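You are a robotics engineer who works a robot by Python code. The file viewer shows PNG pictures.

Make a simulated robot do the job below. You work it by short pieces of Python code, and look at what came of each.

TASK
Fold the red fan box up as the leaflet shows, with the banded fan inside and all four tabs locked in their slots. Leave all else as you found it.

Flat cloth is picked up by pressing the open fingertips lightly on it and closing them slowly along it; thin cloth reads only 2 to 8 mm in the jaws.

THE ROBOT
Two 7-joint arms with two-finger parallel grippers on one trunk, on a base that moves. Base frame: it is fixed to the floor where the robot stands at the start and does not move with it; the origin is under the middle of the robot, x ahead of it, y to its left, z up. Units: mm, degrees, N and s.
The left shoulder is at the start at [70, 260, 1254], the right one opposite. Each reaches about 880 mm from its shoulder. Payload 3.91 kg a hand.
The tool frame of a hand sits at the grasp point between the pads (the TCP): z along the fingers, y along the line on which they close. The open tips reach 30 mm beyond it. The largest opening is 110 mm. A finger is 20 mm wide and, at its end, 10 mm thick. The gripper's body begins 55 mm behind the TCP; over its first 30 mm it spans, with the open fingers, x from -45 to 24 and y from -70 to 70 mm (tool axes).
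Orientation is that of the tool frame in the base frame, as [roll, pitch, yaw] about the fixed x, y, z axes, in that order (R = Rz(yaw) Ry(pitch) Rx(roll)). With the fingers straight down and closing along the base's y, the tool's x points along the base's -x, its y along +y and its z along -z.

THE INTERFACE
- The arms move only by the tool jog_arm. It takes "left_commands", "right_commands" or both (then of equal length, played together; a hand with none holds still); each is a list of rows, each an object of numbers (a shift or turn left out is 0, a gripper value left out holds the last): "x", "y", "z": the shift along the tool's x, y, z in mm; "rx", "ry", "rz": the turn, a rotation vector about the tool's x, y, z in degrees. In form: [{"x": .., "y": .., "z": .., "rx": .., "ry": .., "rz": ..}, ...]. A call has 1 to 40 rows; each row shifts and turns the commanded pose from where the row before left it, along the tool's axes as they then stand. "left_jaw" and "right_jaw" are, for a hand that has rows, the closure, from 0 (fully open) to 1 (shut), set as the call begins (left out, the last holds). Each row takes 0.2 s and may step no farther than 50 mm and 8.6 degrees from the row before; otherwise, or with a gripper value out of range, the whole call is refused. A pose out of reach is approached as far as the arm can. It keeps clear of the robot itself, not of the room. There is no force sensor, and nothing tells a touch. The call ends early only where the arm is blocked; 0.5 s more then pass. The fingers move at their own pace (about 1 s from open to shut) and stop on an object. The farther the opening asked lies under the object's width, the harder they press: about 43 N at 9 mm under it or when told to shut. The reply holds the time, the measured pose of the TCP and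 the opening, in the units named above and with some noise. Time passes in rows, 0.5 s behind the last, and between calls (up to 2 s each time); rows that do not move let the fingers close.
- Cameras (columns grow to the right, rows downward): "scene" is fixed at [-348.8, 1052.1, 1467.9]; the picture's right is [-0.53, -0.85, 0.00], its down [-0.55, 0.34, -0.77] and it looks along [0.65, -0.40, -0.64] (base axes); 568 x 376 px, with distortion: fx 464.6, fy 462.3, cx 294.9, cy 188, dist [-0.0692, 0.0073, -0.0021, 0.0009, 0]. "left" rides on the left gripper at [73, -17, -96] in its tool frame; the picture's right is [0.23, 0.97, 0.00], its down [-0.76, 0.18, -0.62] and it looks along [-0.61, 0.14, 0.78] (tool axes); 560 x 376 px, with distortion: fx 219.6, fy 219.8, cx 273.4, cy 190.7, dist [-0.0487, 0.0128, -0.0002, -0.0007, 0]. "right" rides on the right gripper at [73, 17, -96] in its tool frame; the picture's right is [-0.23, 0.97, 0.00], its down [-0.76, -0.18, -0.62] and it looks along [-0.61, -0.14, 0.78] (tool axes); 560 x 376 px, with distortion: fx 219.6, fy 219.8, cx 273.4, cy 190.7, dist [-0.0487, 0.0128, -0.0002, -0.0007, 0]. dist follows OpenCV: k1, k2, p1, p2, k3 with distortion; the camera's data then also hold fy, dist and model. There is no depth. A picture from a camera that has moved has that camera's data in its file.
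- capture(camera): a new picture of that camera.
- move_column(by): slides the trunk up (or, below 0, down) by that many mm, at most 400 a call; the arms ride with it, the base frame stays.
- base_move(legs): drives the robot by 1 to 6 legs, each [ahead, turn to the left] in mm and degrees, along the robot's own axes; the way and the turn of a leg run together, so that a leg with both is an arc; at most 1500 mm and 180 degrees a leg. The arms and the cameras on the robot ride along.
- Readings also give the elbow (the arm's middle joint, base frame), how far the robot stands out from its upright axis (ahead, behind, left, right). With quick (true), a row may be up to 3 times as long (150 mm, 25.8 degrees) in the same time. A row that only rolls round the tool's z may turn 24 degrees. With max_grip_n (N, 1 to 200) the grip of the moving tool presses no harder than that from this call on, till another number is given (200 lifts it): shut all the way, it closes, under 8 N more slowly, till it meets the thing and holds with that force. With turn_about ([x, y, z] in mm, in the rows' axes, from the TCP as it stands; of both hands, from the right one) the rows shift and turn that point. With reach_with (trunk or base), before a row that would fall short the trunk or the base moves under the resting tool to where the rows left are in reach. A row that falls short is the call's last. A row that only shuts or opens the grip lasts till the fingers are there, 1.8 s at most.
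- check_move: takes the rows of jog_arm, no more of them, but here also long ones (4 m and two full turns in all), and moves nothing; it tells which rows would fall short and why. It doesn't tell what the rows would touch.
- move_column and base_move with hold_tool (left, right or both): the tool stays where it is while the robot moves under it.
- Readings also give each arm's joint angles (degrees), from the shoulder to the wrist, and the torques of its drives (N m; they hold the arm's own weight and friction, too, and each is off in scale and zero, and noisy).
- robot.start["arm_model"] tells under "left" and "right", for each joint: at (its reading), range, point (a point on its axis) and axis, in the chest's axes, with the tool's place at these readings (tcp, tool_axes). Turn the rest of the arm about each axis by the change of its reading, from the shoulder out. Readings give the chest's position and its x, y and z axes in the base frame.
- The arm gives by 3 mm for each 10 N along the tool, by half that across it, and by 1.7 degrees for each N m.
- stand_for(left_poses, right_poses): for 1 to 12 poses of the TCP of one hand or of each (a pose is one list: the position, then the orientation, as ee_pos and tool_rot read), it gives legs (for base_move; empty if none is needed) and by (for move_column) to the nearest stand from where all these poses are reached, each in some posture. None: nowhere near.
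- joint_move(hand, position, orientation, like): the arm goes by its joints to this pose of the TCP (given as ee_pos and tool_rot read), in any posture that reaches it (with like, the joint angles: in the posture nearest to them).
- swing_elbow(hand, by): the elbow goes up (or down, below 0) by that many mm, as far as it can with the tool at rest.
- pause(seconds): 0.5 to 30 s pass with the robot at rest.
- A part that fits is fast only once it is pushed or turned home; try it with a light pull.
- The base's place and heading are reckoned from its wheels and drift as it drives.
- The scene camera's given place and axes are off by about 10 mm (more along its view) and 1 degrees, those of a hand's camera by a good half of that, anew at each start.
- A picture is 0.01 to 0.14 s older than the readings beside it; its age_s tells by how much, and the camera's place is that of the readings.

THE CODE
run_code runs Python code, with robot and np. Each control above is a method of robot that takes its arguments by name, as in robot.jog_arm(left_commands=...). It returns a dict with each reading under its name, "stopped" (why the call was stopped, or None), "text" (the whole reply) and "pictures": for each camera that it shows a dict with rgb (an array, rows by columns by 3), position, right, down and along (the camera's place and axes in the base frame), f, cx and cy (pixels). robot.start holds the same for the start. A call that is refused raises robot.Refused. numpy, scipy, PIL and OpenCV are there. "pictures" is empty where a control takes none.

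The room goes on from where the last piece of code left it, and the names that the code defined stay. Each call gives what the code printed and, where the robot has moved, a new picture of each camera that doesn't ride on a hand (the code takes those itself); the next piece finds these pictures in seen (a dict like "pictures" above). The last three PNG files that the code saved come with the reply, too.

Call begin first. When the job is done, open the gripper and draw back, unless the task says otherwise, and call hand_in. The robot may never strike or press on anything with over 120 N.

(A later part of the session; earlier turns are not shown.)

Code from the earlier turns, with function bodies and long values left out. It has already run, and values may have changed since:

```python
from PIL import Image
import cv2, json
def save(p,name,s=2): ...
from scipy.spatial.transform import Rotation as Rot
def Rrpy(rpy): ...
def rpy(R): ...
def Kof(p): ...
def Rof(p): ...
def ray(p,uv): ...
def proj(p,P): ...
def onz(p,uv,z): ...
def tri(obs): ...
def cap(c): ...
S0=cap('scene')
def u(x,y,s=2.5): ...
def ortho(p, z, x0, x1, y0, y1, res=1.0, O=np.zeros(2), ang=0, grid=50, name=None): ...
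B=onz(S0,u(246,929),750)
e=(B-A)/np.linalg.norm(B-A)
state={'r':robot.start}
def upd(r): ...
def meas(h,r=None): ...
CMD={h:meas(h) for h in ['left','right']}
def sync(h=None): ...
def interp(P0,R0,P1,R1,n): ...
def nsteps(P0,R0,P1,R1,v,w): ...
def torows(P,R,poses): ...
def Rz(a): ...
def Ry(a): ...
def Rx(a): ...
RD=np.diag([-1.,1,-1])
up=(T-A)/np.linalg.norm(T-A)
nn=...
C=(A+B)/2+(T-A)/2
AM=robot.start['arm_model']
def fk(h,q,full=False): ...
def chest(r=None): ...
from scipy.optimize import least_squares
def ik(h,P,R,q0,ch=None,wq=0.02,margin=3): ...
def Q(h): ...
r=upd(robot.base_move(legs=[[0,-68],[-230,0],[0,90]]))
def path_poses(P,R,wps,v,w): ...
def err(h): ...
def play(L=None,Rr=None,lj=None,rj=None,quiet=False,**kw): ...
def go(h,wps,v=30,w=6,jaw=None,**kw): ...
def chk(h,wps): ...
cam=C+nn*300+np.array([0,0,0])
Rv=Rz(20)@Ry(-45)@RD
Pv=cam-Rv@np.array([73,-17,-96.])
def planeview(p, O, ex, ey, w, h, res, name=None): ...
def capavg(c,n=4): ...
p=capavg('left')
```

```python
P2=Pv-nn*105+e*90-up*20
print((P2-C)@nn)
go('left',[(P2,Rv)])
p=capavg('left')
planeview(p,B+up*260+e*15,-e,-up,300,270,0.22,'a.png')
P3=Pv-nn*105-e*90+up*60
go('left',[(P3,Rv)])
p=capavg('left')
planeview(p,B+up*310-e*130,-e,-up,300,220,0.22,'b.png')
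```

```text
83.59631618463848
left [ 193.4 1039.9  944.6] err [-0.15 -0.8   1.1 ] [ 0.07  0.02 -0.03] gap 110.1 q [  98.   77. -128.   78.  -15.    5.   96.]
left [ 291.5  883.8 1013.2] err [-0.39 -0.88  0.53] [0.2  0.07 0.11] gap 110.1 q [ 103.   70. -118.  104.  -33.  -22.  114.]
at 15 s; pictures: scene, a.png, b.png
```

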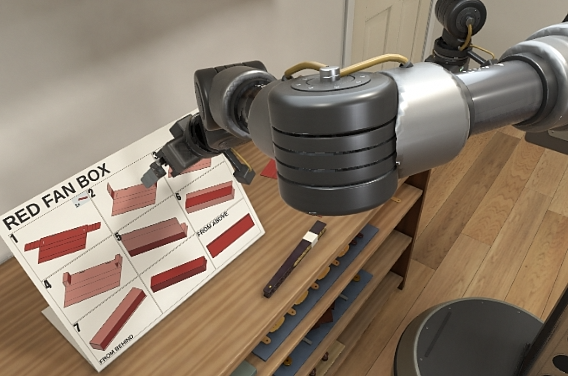

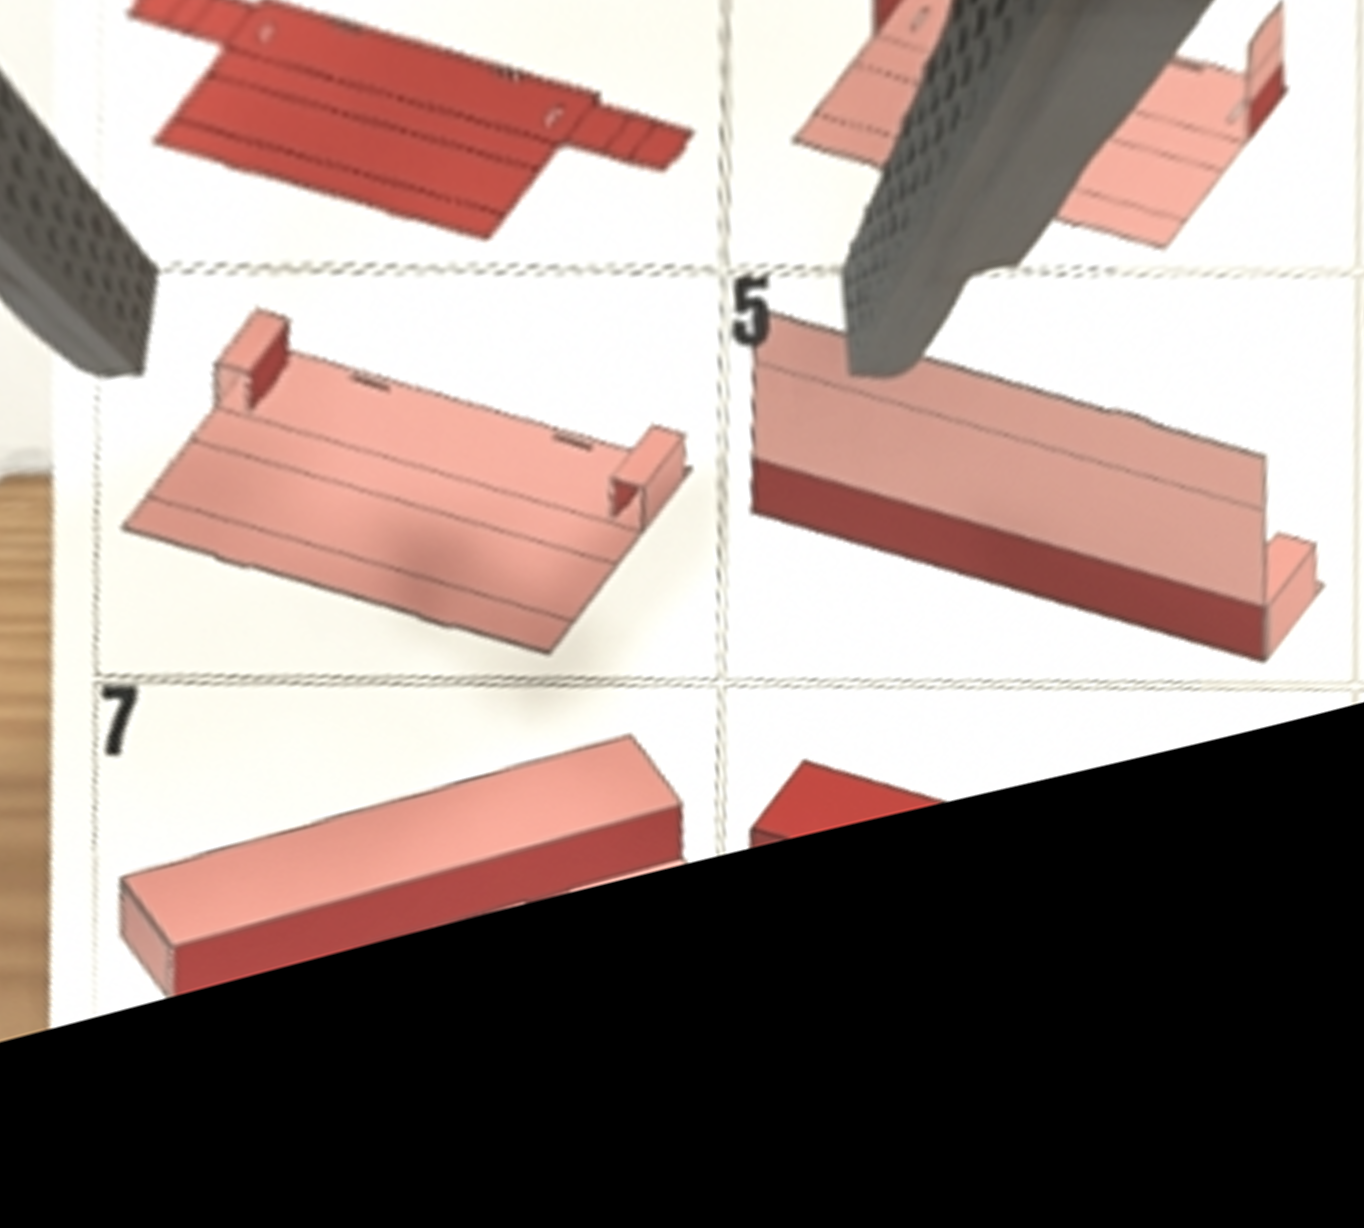

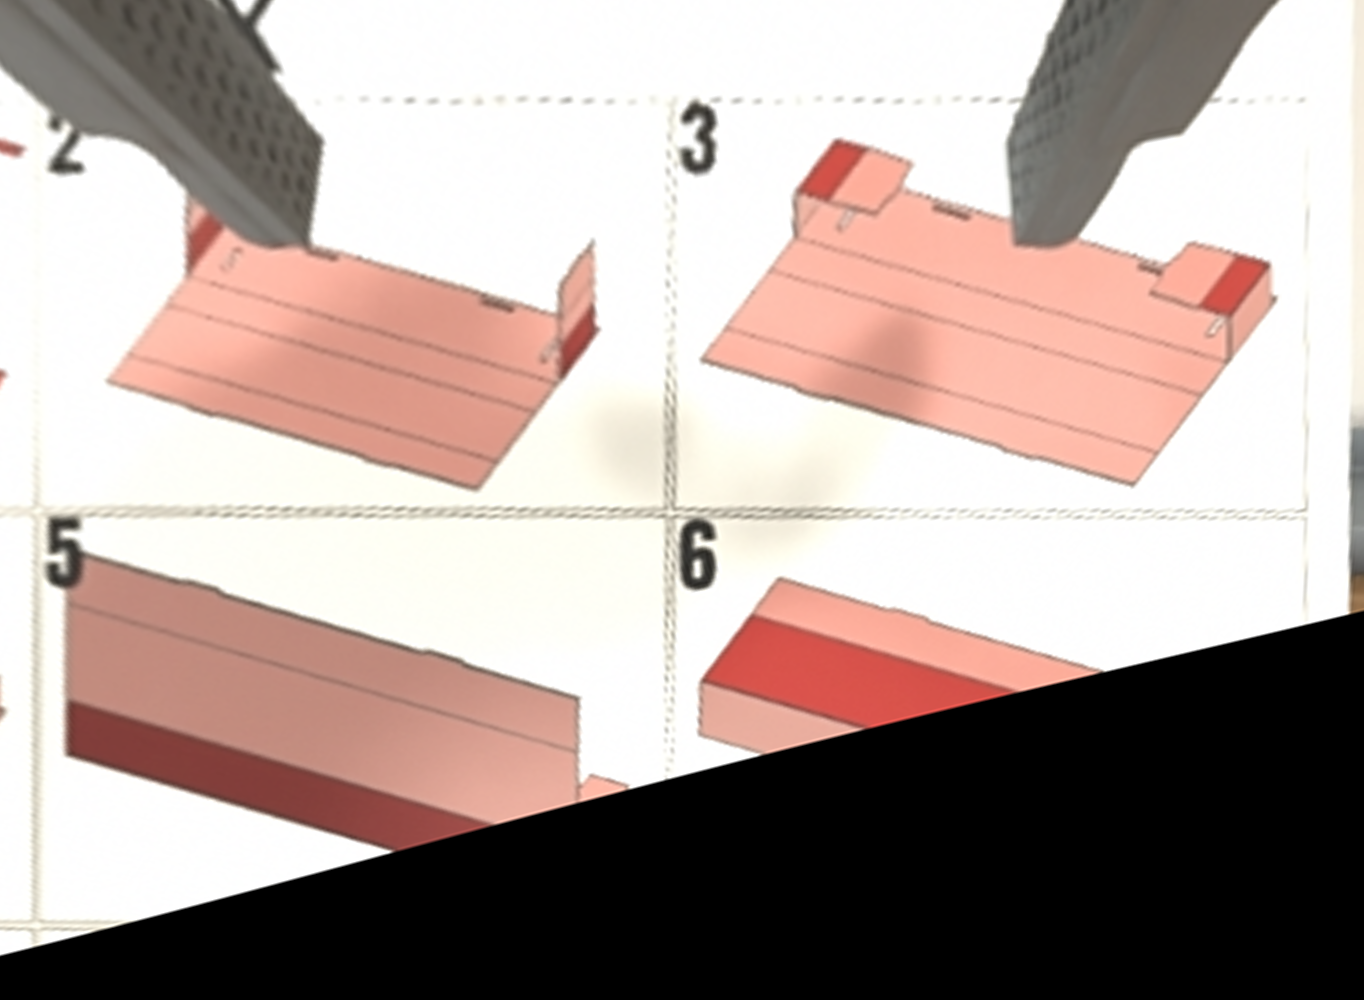

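```python
WO=np.array([-90.7,212.9,0]); WA=22.0; RW=Rz(WA)
def W(x,y=None,z=None):
    v=np.array(x,float) if y is None else np.array([x,y,z],float)
    return WO+v@RW.T
def toW(P): return (np.array(P)-WO)@RW
def D(yaw=0,pitch=0,roll=0):
    # down tool; pitch>0: fingers point ahead; roll>0: fingers point to the left; yaw about z first applied last
    return RW@Rz(yaw)@Rx(roll)@Ry(-pitch)@RD
def wortho(p,z,x0,x1,y0,y1,res,name=None,grid=50): return ortho(p,z,x0,x1,y0,y1,res,O=WO[:2],ang=WA,grid=grid,name=name)
print(toW(CMD['left'][0]),toW(CMD['right'][0]))
wl=[(W(480,420,1060),D(0,35)),(W(500,230,1030),D(0,15)),(W(520,150,930),D(0,0))]
chk('left',wl)
wr=[(W(520,-120,930),D(0,0))]
chk('right',wr)
```

```text
[ 606.38  479.54 1012.67] [ 315.67   38.12 1008.2 ]
left hand would fall short: row 2 (row 2: joint 5, 7 at its end (1 is at the shoulder); short by 35.0 mm and 3.0 degrees; another posture of the arm reaches the last pose; with reach_with the robot looks for a place from which the rows are in reach)
right hand would fall short: row 1 (row 1: joint 3, 7 at its end (1 is at the shoulder); short by 17.0 mm and 0.0 degrees; another posture of the arm reaches the last pose; with reach_with the robot looks for a place from which the rows are in reach)
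at 15 s; pictures: scene
```

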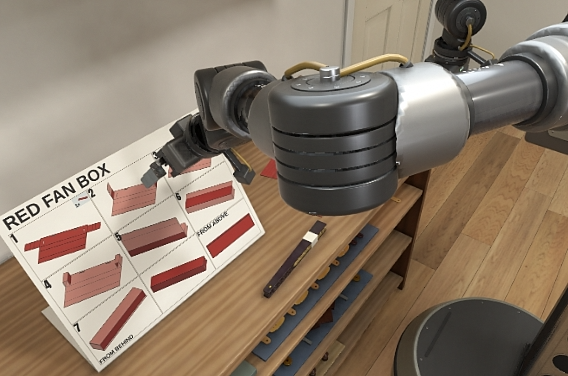

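```python
rng=np.random.default_rng(0)
def margin(h,q):
    rg=np.array(AM[h]['range']); return np.minimum(q-rg[:,0],rg[:,1]-q)
def ikc(h,P,R,q0=None,ch=None,n=6):
    # most central solution
    rg=np.array(AM[h]['range']); best=None
    c,Rc=ch or chest(); Pl=Rc.T@(P-c); Rl=Rc.T@R
    mid=rg.mean(1); half=(rg[:,1]-rg[:,0])/2
    def f(q):
        p,r=fk(h,q)
        return np.r_[p-Pl,np.degrees(Rot.from_matrix(Rl.T@r).as_rotvec())*4,3*((q-mid)/half)**3]
    for k in range(n):
        s0=q0 if (k==0 and q0 is not None) else np.array([70,30,-70,80,0,0,0.])+rng.normal(size=7)*np.array([20,20,30,15,30,40,90])
        s=least_squares(f,np.clip(s0,rg[:,0]+1,rg[:,1]-1),bounds=(rg[:,0],rg[:,1]),max_nfev=40)
        if best is None or s.cost<best.cost: best=s
    e=f(best.x)
    return best.x,np.linalg.norm(e[:6])
import time; t0=time.time()
for yaw in [0,45,90,135,180,-135,-90,-45]:
    q,e_=ikc('left',W(530,100,790),D(yaw),n=3); print('L',yaw,q.round(0),round(e_,1),margin('left',q).min().round(0), toW(chest()[0]+chest()[1]@fk('left',q,True)[2][3]).round(0))
print(time.time()-t0)
```

```text
L 0 [  25.   -5.  -28.   82.   25. -107.    3.] 0.0 8.0 [252. 214. 923.]
L 45 [  25.   -5.  -28.   82.   26. -107.   48.] 0.0 8.0 [252. 215. 923.]
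L 90 [  79.    8. -115.   75.  -62.   -4. -111.] 0.0 22.0 [ 440.  285. 1169.]
L 135 [  78.    8. -113.   75.  -63.   -5.  -67.] 0.0 21.0 [ 439.  286. 1165.]
L 180 [  78.    8. -113.   75.  -63.   -5.  -22.] 0.0 21.0 [ 439.  286. 1165.]
L -135 [  78.    8. -113.   75.  -63.   -5.   23.] 0.0 21.0 [ 439.  286. 1165.]
L -90 [  78.    8. -113.   75.  -63.   -5.   68.] 0.0 21.0 [ 438.  286. 1164.]
L -45 [  25.   -5.  -28.   82.   25. -107.  -42.] 0.0 8.0 [252. 214. 923.]
1.8224389553070068
at 15 s; pictures: none, as the robot has not moved
```

```python
wl=[(W(480,420,1060),D(-20,30)),(W(520,250,1020),D(-70,10)),(W(560,130,930),D(-90,0))]
chk('left',wl)
wr=[(W(450,-100,1000),D(45,0)),(W(560,-130,930),D(90,0))]
chk('right',wr)
go('right',wr); go('left',wl)
pl=capavg('left'); pr=capavg('right')
save(pl,'a.png',2.5); save(pr,'b.png',2.5)
```

```text
every row is in reach
right hand would fall short: row 1, 2 (row 1: joint 3, 7 at its end (1 is at the shoulder); short by 85.0 mm and 20.0 degrees; another posture of the arm reaches the last pose; with reach_with the robot looks for a place from which the rows are in reach)
right [ 278.9  326.4 1005.6] err [-198.32   24.25   75.6 ] [ -0.04  -0.21 -66.1 ] gap 109.7 q [ 129.  -10. -136.  122.  -29.   11. -172.]
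left [379.5 542.3 929.8] err [-0.32 -0.91 -0.2 ] [-0.17  0.15  0.1 ] gap 110.1 q [ 100.   11. -121.   86.  -61.   12.   75.]
at 22 s; pictures: scene, a.png, b.png
```

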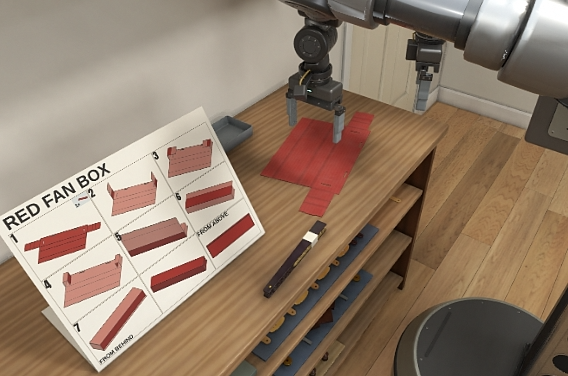

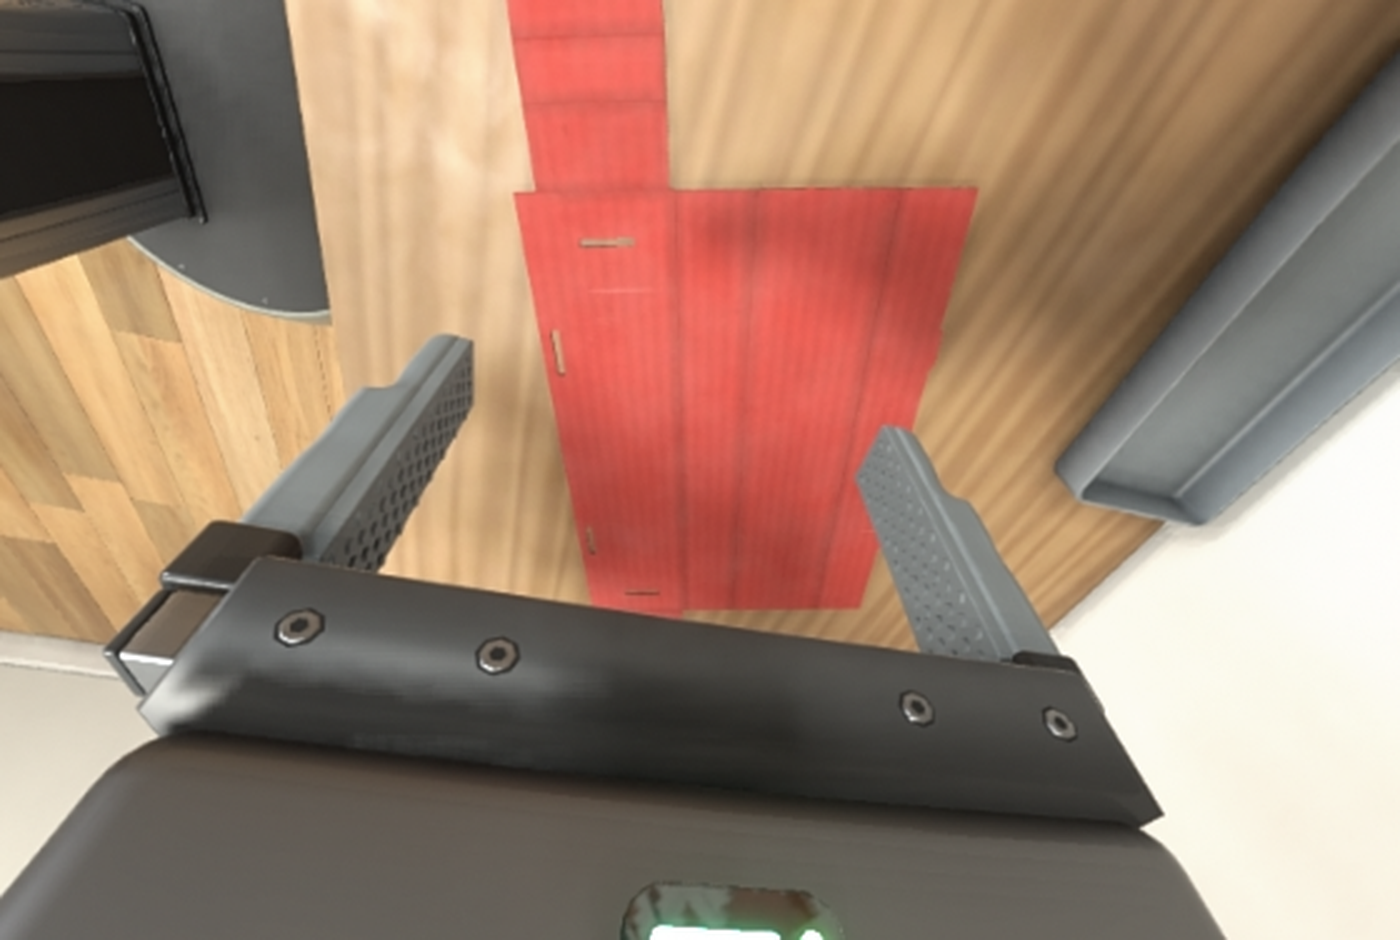

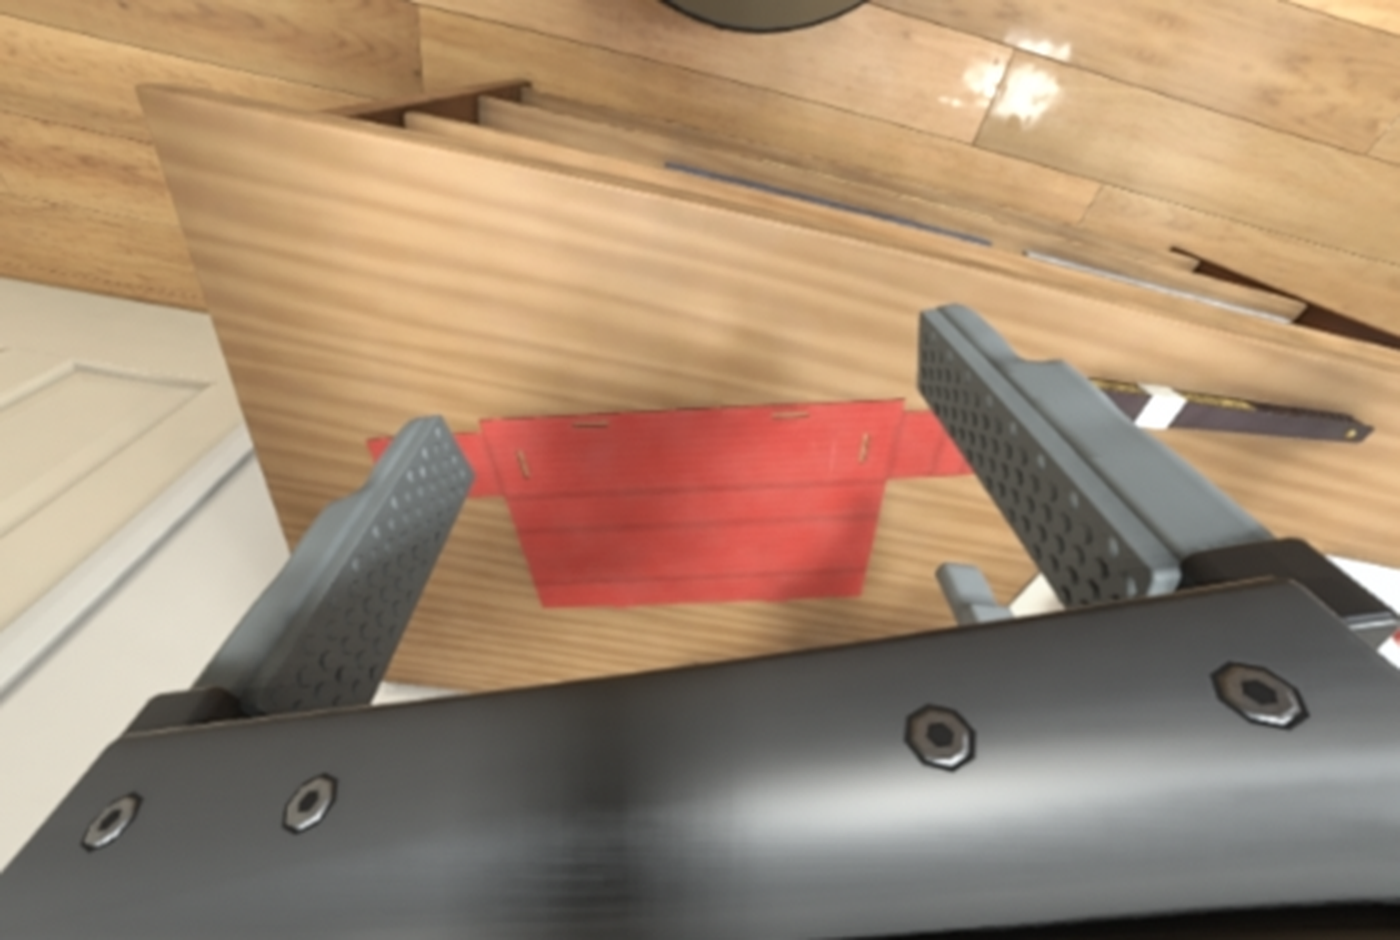

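```python
def ok(h,wps):
    r=robot.check_move(**{h+'_commands':torows(*CMD[h],[(np.array(p,float),R) for p,R in wps])})
    t=r['text'].split('\n')[0]
    if 'every row is in reach' not in t: print(h,t); return False
    return True
sync('right')
print(toW(CMD['right'][0]),rpy(RW.T@CMD['right'][1]))
wr=[(CMD['right'][0],D(90,0)),(W(560,-130,930),D(90,0))]
if ok('right',wr): go('right',wr)
print(state['r']['text'])
```

```text
[ 386.64  -36.07 1004.8 ] [-179.9    0.  -156.1]
right right hand would fall short: row 1, 2 (row 1: the arm would meet the robot's body; short by 0.0 mm and 65.0 degrees; another posture of the arm reaches the last pose; with reach_with the robot looks for a place from which the rows are in reach)
time_s: 22.1
left_ee_pos: [379.5, 542.3, 929.8]
left_tool_rot: [-179.8, 0.1, 112.1]
left_finger_gap: 110.1
left_joint angles: [99.8, 11.1, -121.3, 86.4, -61.1, 11.6, 75.2]
left_joint torques: [24.65, 0.28, 6.92, -1.77, -0.16, 0.08, -0.09]
left_elbow: [203.9, 663.4, 1300.3]
right_ee_pos: [281.3, 324.3, 1004.8]
right_tool_rot: [-179.9, 0.0, -134.1]
right_finger_gap: 109.7
right_joint angles: [129.1, -10.1, -136.0, 122.1, -28.1, 10.9, -172.3]
right_joint torques: [19.93, 4.89, 0.55, -3.14, 0.24, 0.31, 0.01]
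right_elbow: [317.0, 194.5, 1467.8]
left joints allow a turn about the tool's z of: [260.0, -100.0]
trunk travel left (down, up): [-764.0, 176.0]
robot x, y, heading: [-90.7, 213.0, 22.4]
stands out: [630.0, 284.0, 384.0, 326.0]
chest position: [-89.4, 212.9, 1251.1]
chest axes: [[0.9254, 0.379, -0.0003], [-0.379, 0.9254, 0.0002], [0.0004, 0.0, 1.0]]
at 22 s; pictures: scene
```

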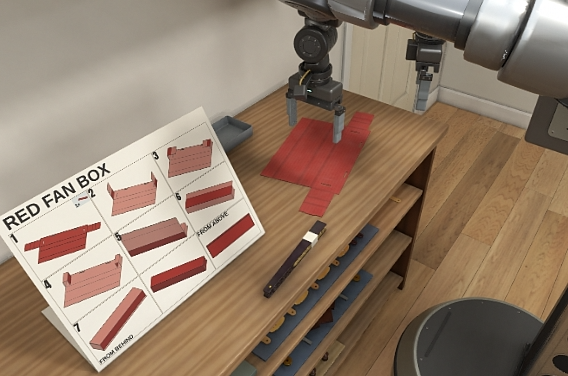

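```python
wr=[(W(400,-80,1000),D(-60,0)),(W(470,-150,980),D(-150,0)),(W(500,-160,950),D(130,0)),(W(520,-150,930),D(90,0))]
if ok('right',wr): go('right',wr,w=8)
pr=capavg('right'); save(pr,'b.png',2.5)
```

```text
right [447.6 269.1 930.2] err [-0.03  0.48  0.2 ] [-0.08  0.19  0.1 ] gap 109.7 q [  99.   18. -118.   98.  -64.    5.   80.]
at 30 s; pictures: scene, b.png
```

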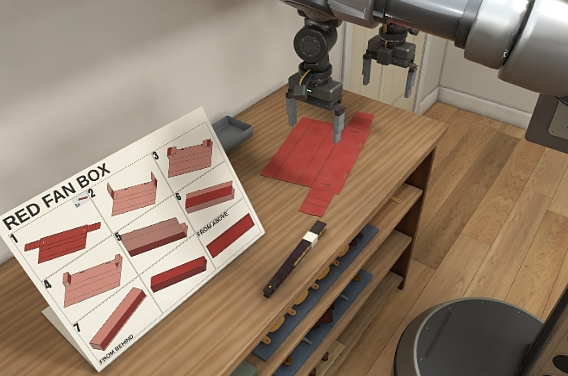

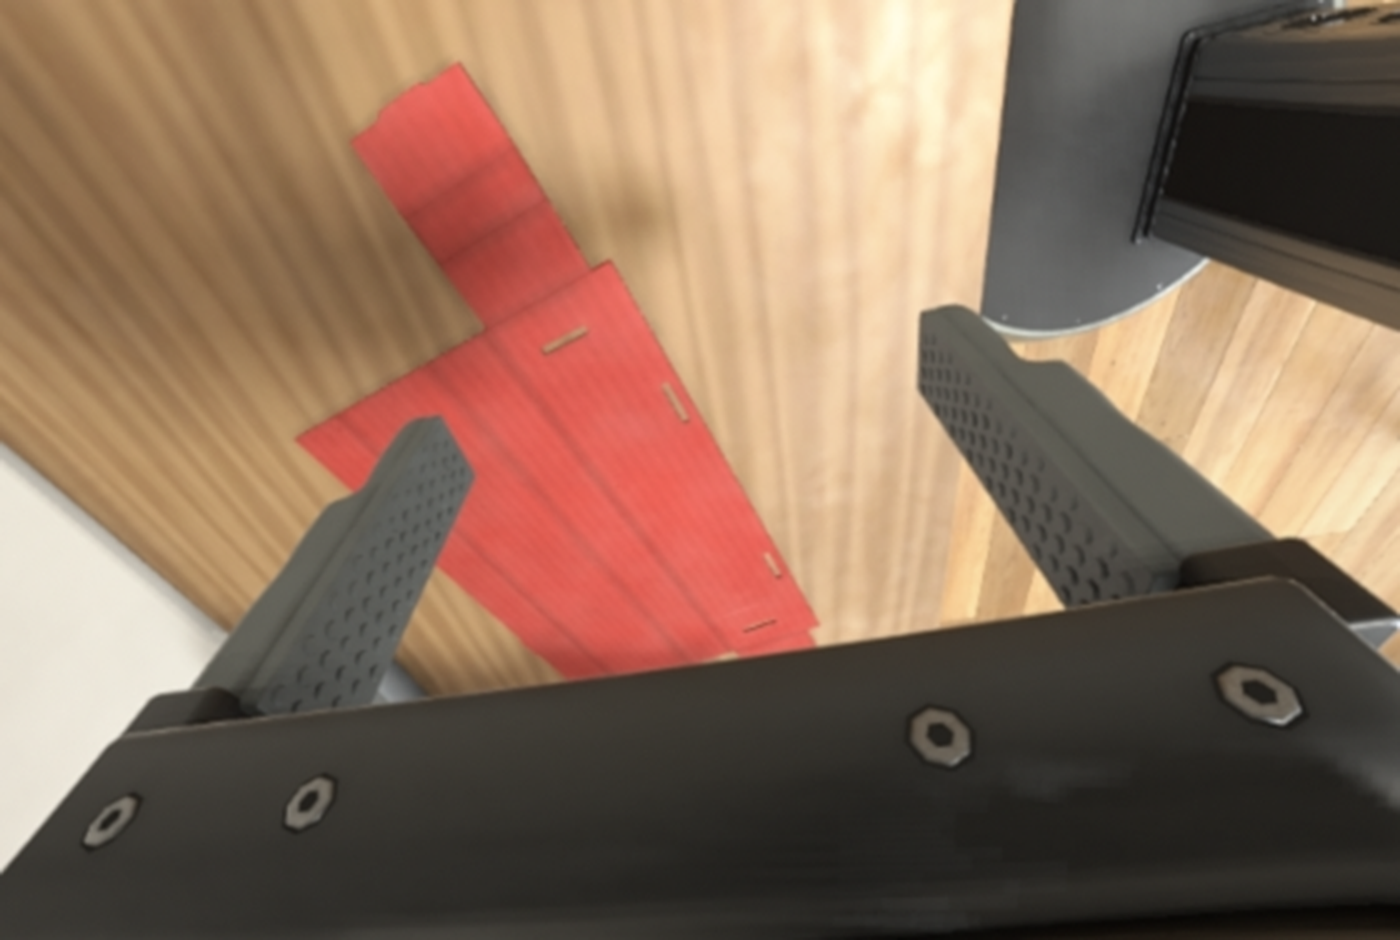

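```python
def play(L=None,Rr=None,lj=None,rj=None,quiet=False,tol=12,**kw):
    n=max(len(L or []),len(Rr or []))
    seq={}
    for h,s in (('left',L),('right',Rr)):
        if s: seq[h]=list(s)+[s[-1]]*(n-len(s))
    for i in range(0,n,40):
        a=dict(kw)
        for h in seq:
            a[h+'_commands']=torows(*CMD[h],seq[h][i:i+40])
        if lj is not None and 'left' in seq: a['left_jaw']=lj
        if rj is not None and 'right' in seq: a['right_jaw']=rj
        r=upd(robot.jog_arm(**a))
        for h in seq: CMD[h]=seq[h][i:i+40][-1]
        odd=[l for l in r['text'].split('\n') if not l.startswith(('time_s','left_','right_','trunk travel','robot x','stands out','chest ','left joints allow','right joints allow')) and l.strip()]
        if odd: print('TEXT',odd)
        bad=[h for h in seq if np.linalg.norm(err(h)[0])>tol or np.linalg.norm(err(h)[1])>4]
        if r['stopped'] or bad:
            print('STOP',r['stopped'],bad)
            for h in seq: print(h,toW(meas(h)[0]),'err',err(h),Q(h).round(0))
            for h in (bad or seq): sync(h)
            return False
    if not quiet:
        for h in seq: print(h,toW(meas(h)[0]),'err',err(h)[0]@RW,err(h)[1]@RW,'gap',r[h+'_finger_gap'],'q',Q(h).round(0))
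    return True
def gos(h,wps,**kw):
    return ok(h,wps) and go(h,wps,**kw)
r=robot.capture(camera='left'); print(r.keys()); print(r['text'])
VIEWS={'left':[pl],'right':[pr]}
gos('right',[(W(480,-300,980),D(90))])
for x,y,z,yaw,pit,rol in [(530,170,850,-78,0,0),(560,80,870,-120,0,0),(600,60,880,-168,0,0),(560,20,950,-168,0,0),(540,0,860,-210,0,0),(560,60,900,-255,0,0),(560,60,900,-168,15,0),(520,130,900,-100,-15,0),(540,150,900,-45,0,0)]:
    wps=[(W(x,y,z),D(yaw,pit,rol))]
    if gos('left',wps,w=8): VIEWS['left'].append(capavg('left'))
def sheet(ps,name,cols=3,s=1):
    rows=(len(ps)+cols-1)//cols
    im=Image.new('RGB',(560*cols,376*rows))
    for i,p in enumerate(ps): im.paste(Image.fromarray(p['rgb'] if isinstance(p,dict) else p),(560*(i%cols),376*(i//cols)))
    im.save(name)
sheet(VIEWS['left'],'a.png')
```

```text
dict_keys(['stopped', 'text', 'taken', 'pictures'])
taken
right [ 482.12 -301.89  978.6 ] err [ 2.12 -1.89 -1.4 ] [0.1 0.1 0.2] gap 109.7 q [ 108.   41. -122.  114.  -66.    5.   70.]
left [528.76 169.14 850.7 ] err [-1.24 -0.86  0.7 ] [-0.24  0.15  0.1 ] gap 110.1 q [  92.   16. -124.   90.  -56.    2.   86.]
left [558.12  78.97 872.2 ] err [-1.88 -1.03  2.2 ] [ 0.09 -0.05  0.  ] gap 110.1 q [  95.    2. -128.   78.  -54.   12.   49.]
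left [599.45  59.26 882.5 ] err [-0.55 -0.74  2.5 ] [ 0.   0.  -0.2] gap 110.1 q [  92.   -4. -128.   62.  -56.   18.   -7.]
left [558.4   19.33 951.2 ] err [-1.6  -0.67  1.2 ] [0.1  0.02 0.1 ] gap 110.1 q [ 100.   -4. -120.   75.  -63.   17.    3.]
left [540.19  -0.39 861.2 ] err [ 0.19 -0.39  1.2 ] [-0.   0.   0.1] gap 110.1 q [  91.   -8. -125.   70.  -57.   12.  -38.]
left [558.15  60.63 901.4 ] err [-1.85  0.63  1.4 ] [-0.19 -0.05 -0.2 ] gap 110.1 q [  98.   -1. -128.   79.  -54.   15.  -84.]
left [558.77  60.81 901.8 ] err [-1.23  0.81  1.8 ] [ 0.14 -0.18  0.27] gap 110.1 q [  90.   -2. -116.   58.  -72.   28.  -17.]
left [521.35 129.42 904.8 ] err [ 1.35 -0.58  4.8 ] [-0.25 -0.25  0.22] gap 110.1 q [  96.    3. -122.   90.  -73.    2.   75.]
left [539.77 150.46 903.4 ] err [-0.23  0.46  3.4 ] [-0.21 -0.07 -0.1 ] gap 110.1 q [  92.   17. -113.   89.  -67.    2.  117.]
at 49 s; pictures: scene, a.png
```

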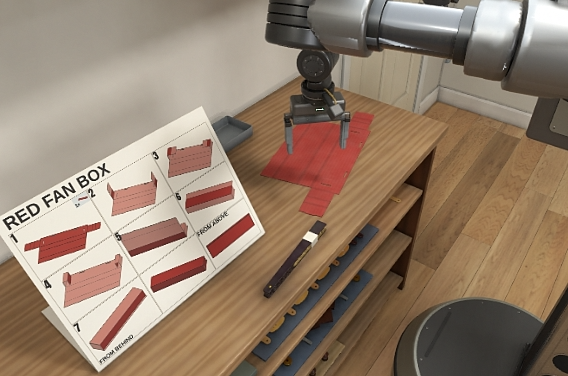

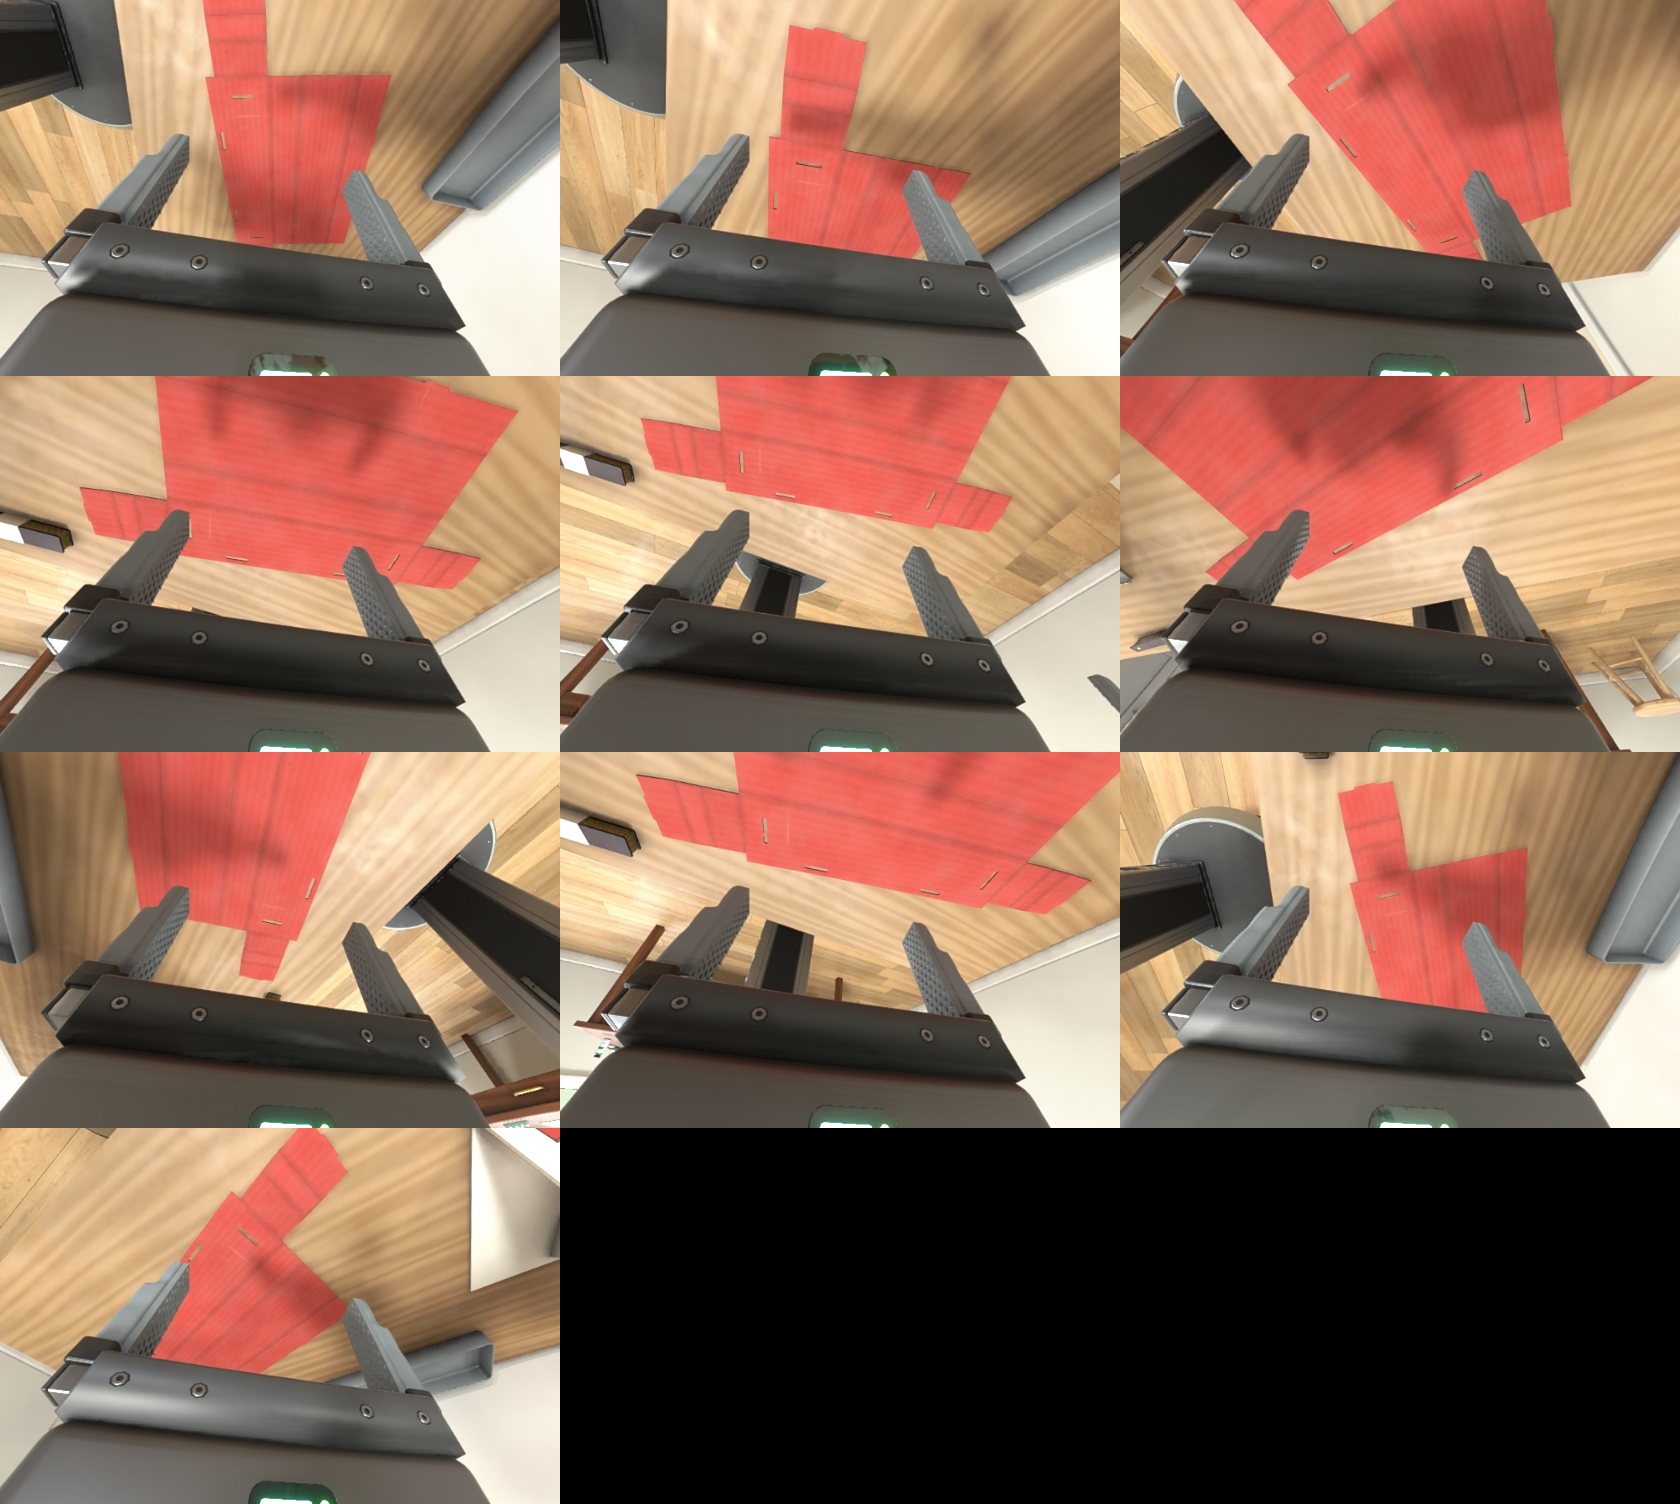

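```python
gos('left',[(W(470,230,960),D(-90))])
for x,y,z,yaw,pit,rol in [(570,-150,850,102,0,0),(580,-80,870,140,0,0),(620,-40,880,192,0,0),(600,-20,950,192,0,0),(560,-20,870,230,0,0),(560,-60,900,275,0,0),(600,-60,900,192,12,0),(560,-130,900,110,-15,0),(560,-130,900,55,0,0)]:
    wps=[(W(x,y,z),D(yaw,pit,rol))]
    if gos('right',wps,w=8): VIEWS['right'].append(capavg('right'))
sheet(VIEWS['right'],'a.png')
for i in range(4):
    r=upd(robot.pause(seconds=0.5)); print(toW(meas('right')[0]),toW(meas('left')[0]),r['chest position'])
for i in range(3):
    go('right',[CMD['right']])
```

```text
left [469.47 229.01 963.3 ] err [-0.53 -0.99  3.3 ] [ 0.1 -0.2 -0.2] gap 110.1 q [ 103.   31. -118.  115.  -67.    1.   81.]
right [ 571.4  -146.84  849.  ] err [ 1.4   3.16 -1.  ] [0.2  0.04 0.2 ] gap 109.7 q [  90.   11. -124.   78.  -56.    7.   56.]
right [580.34 -79.06 868.1 ] err [ 0.34  0.94 -1.9 ] [0.13 0.15 0.2 ] gap 109.7 q [  93.    1. -128.   72.  -55.   14.   24.]
right [619.45 -37.26 879.9 ] err [-0.55  2.74 -0.1 ] [-0.1  -0.02  0.3 ] gap 109.7 q [  90.   -9. -128.   50.  -59.   23.  -37.]
right [597.24 -16.42 949.9 ] err [-2.76  3.58 -0.1 ] [-0.1  -0.02  0.1 ] gap 109.7 q [  98.   -7. -121.   62.  -65.   21.  -30.]
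right [559.72 -17.98 870.7 ] err [-0.28  2.02  0.7 ] [-0.21 -0.09  0.2 ] gap 109.7 q [  94.   -6. -127.   71.  -56.   15.  -59.]
right [560.08 -59.54 900.3 ] err [0.08 0.46 0.3 ] [0.1  0.01 0.1 ] gap 109.7 q [ 100.   -0. -129.   80.  -53.   16. -102.]
right [600.45 -58.38 900.3 ] err [0.45 1.62 0.3 ] [0.07 0.12 0.38] gap 109.7 q [  91.  -13. -132.   38.  -72.   41.  -49.]
right [ 561.36 -128.98  899.3 ] err [ 1.36  1.02 -0.7 ] [-0.12 -0.25  0.25] gap 109.7 q [  91.    3. -119.   79.  -74.   -2.   57.]
right [ 560.22 -129.39  899.6 ] err [ 0.22  0.61 -0.4 ] [ 0.36 -0.01  0.  ] gap 109.7 q [  86.   14. -107.   79.  -71.   -1.  101.]
[ 560.22 -129.39  899.3 ] [469.34 228.95 963.3 ] [-89.2, 213.1, 1280.0]
[ 560.3 -129.2  899.4] [469.38 229.05 963.2 ] [-89.2, 213.3, 1280.0]
[ 560.34 -129.11  899.4 ] [469.38 229.05 963.2 ] [-89.2, 213.4, 1280.0]
[ 560.34 -129.11  899.4 ] [469.42 229.14 963.2 ] [-89.2, 213.4, 1280.0]
right [ 560.34 -129.11  899.4 ] err [ 0.34  0.89 -0.6 ] [0.28 0.05 0.2 ] gap 109.7 q [  86.   14. -107.   79.  -71.   -1.  101.]
right [ 560.34 -129.11  899.4 ] err [ 0.34  0.89 -0.6 ] [0.28 0.05 0.2 ] gap 109.7 q [  86.   14. -107.   79.  -71.   -1.  101.]
right [ 560.34 -129.11  899.4 ] err [ 0.34  0.89 -0.6 ] [0.28 0.05 0.2 ] gap 109.7 q [  86.   14. -107.   79.  -71.   -1.  101.]
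at 72 s; pictures: scene, a.png
```

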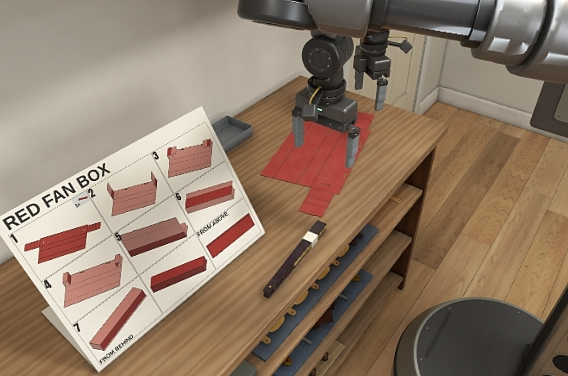

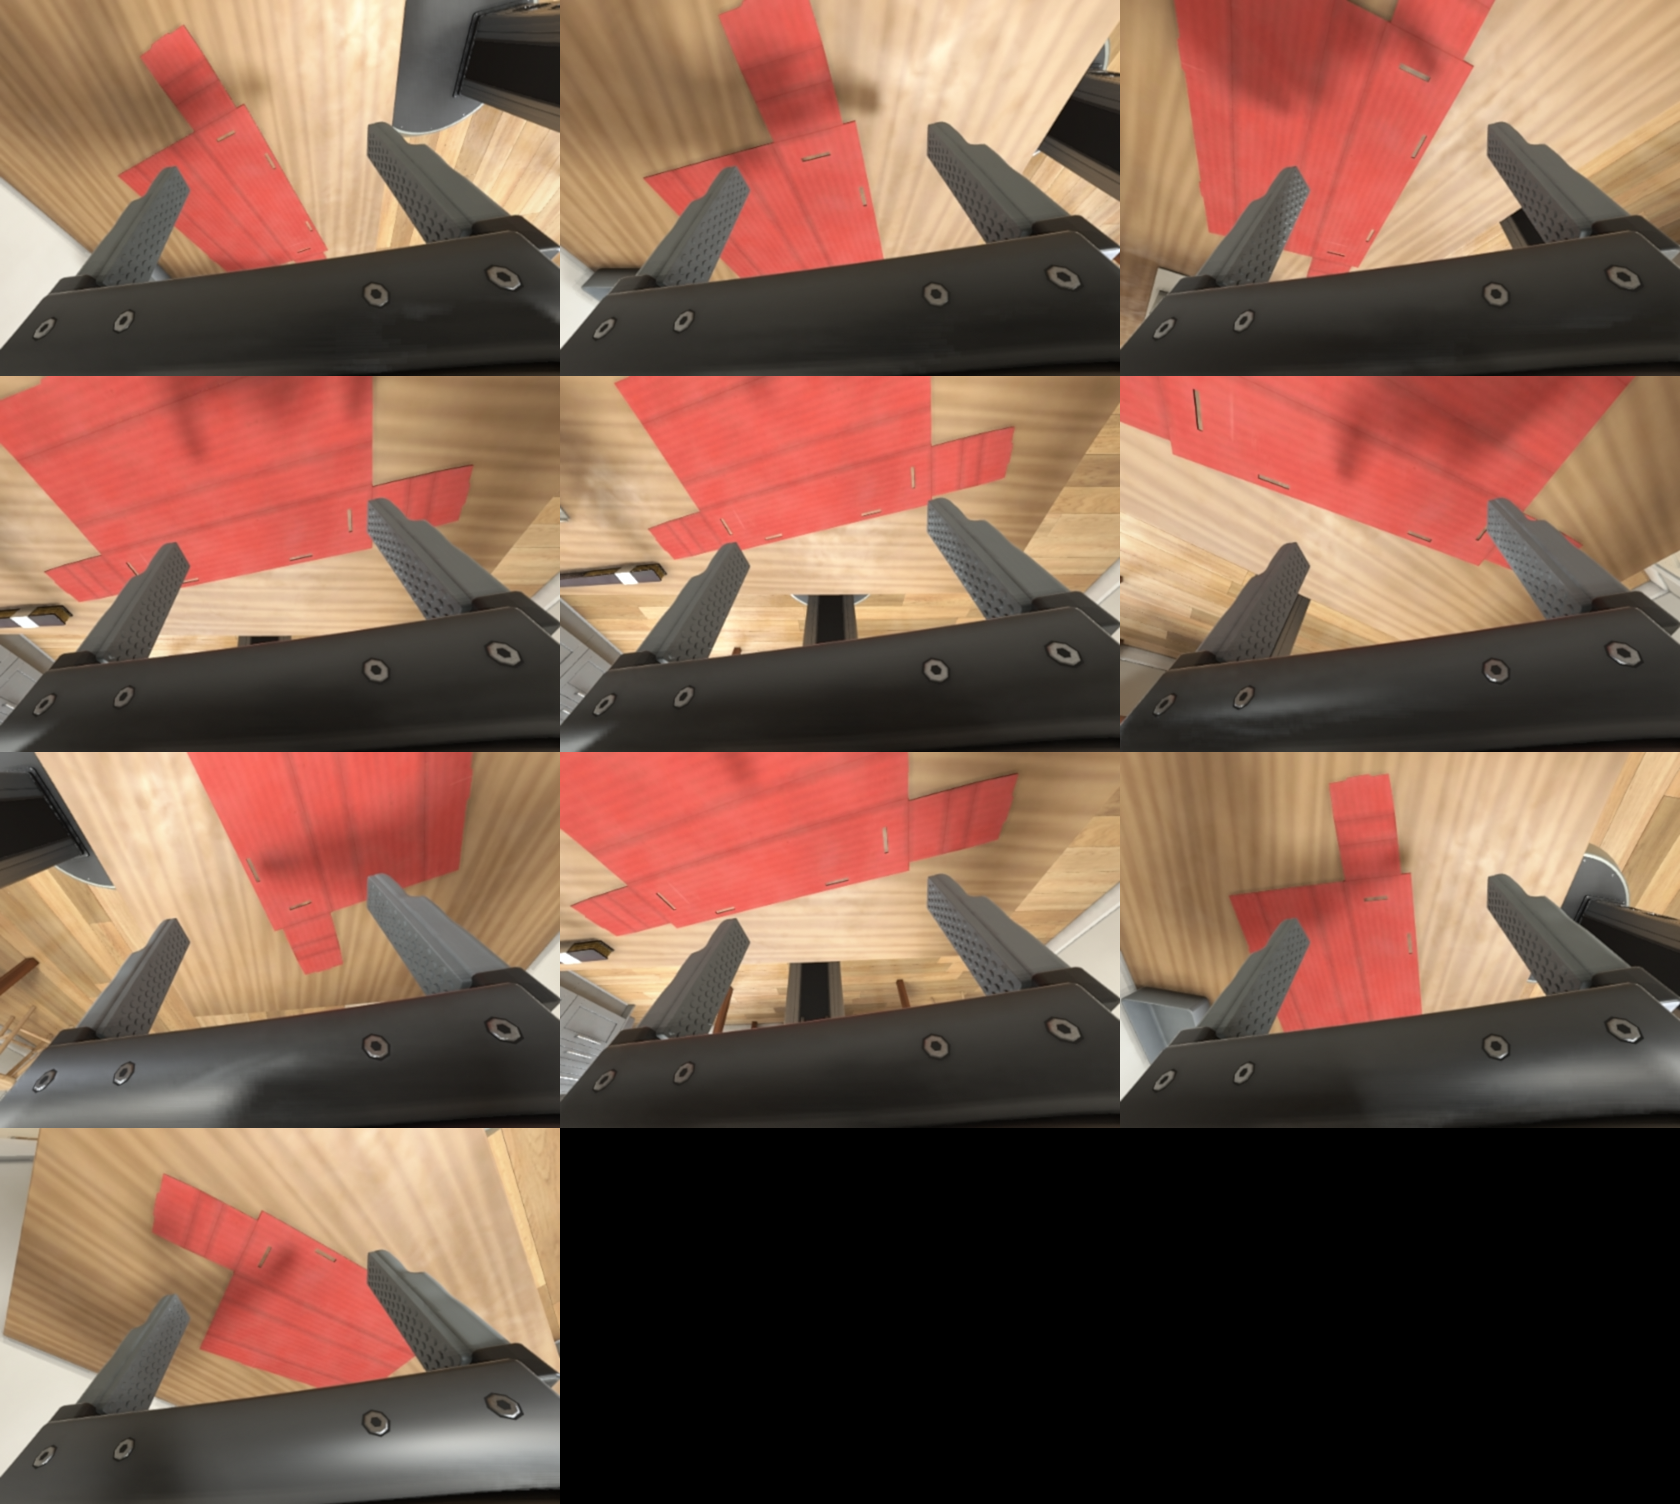

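```python
BO=np.array([425.,447]); BA=35.0
ims=[ortho(VIEWS['left'][k],750,-100,160,-260,260,0.4,O=BO,ang=BA,grid=20) for k in (0,3)]
im=Image.new('RGB',(1300,1300)); im.paste(ims[0],(0,0)); im.paste(ims[1],(0,650)); im.save('a.png')
ims=[ortho(VIEWS['right'][k],750,-100,160,-260,260,0.4,O=BO,ang=BA,grid=20) for k in (0,3)]
im=Image.new('RGB',(1300,1300)); im.paste(ims[0],(0,0)); im.paste(ims[1],(0,650)); im.save('b.png')
```

```text
at 72 s; pictures: a.png, b.png
```

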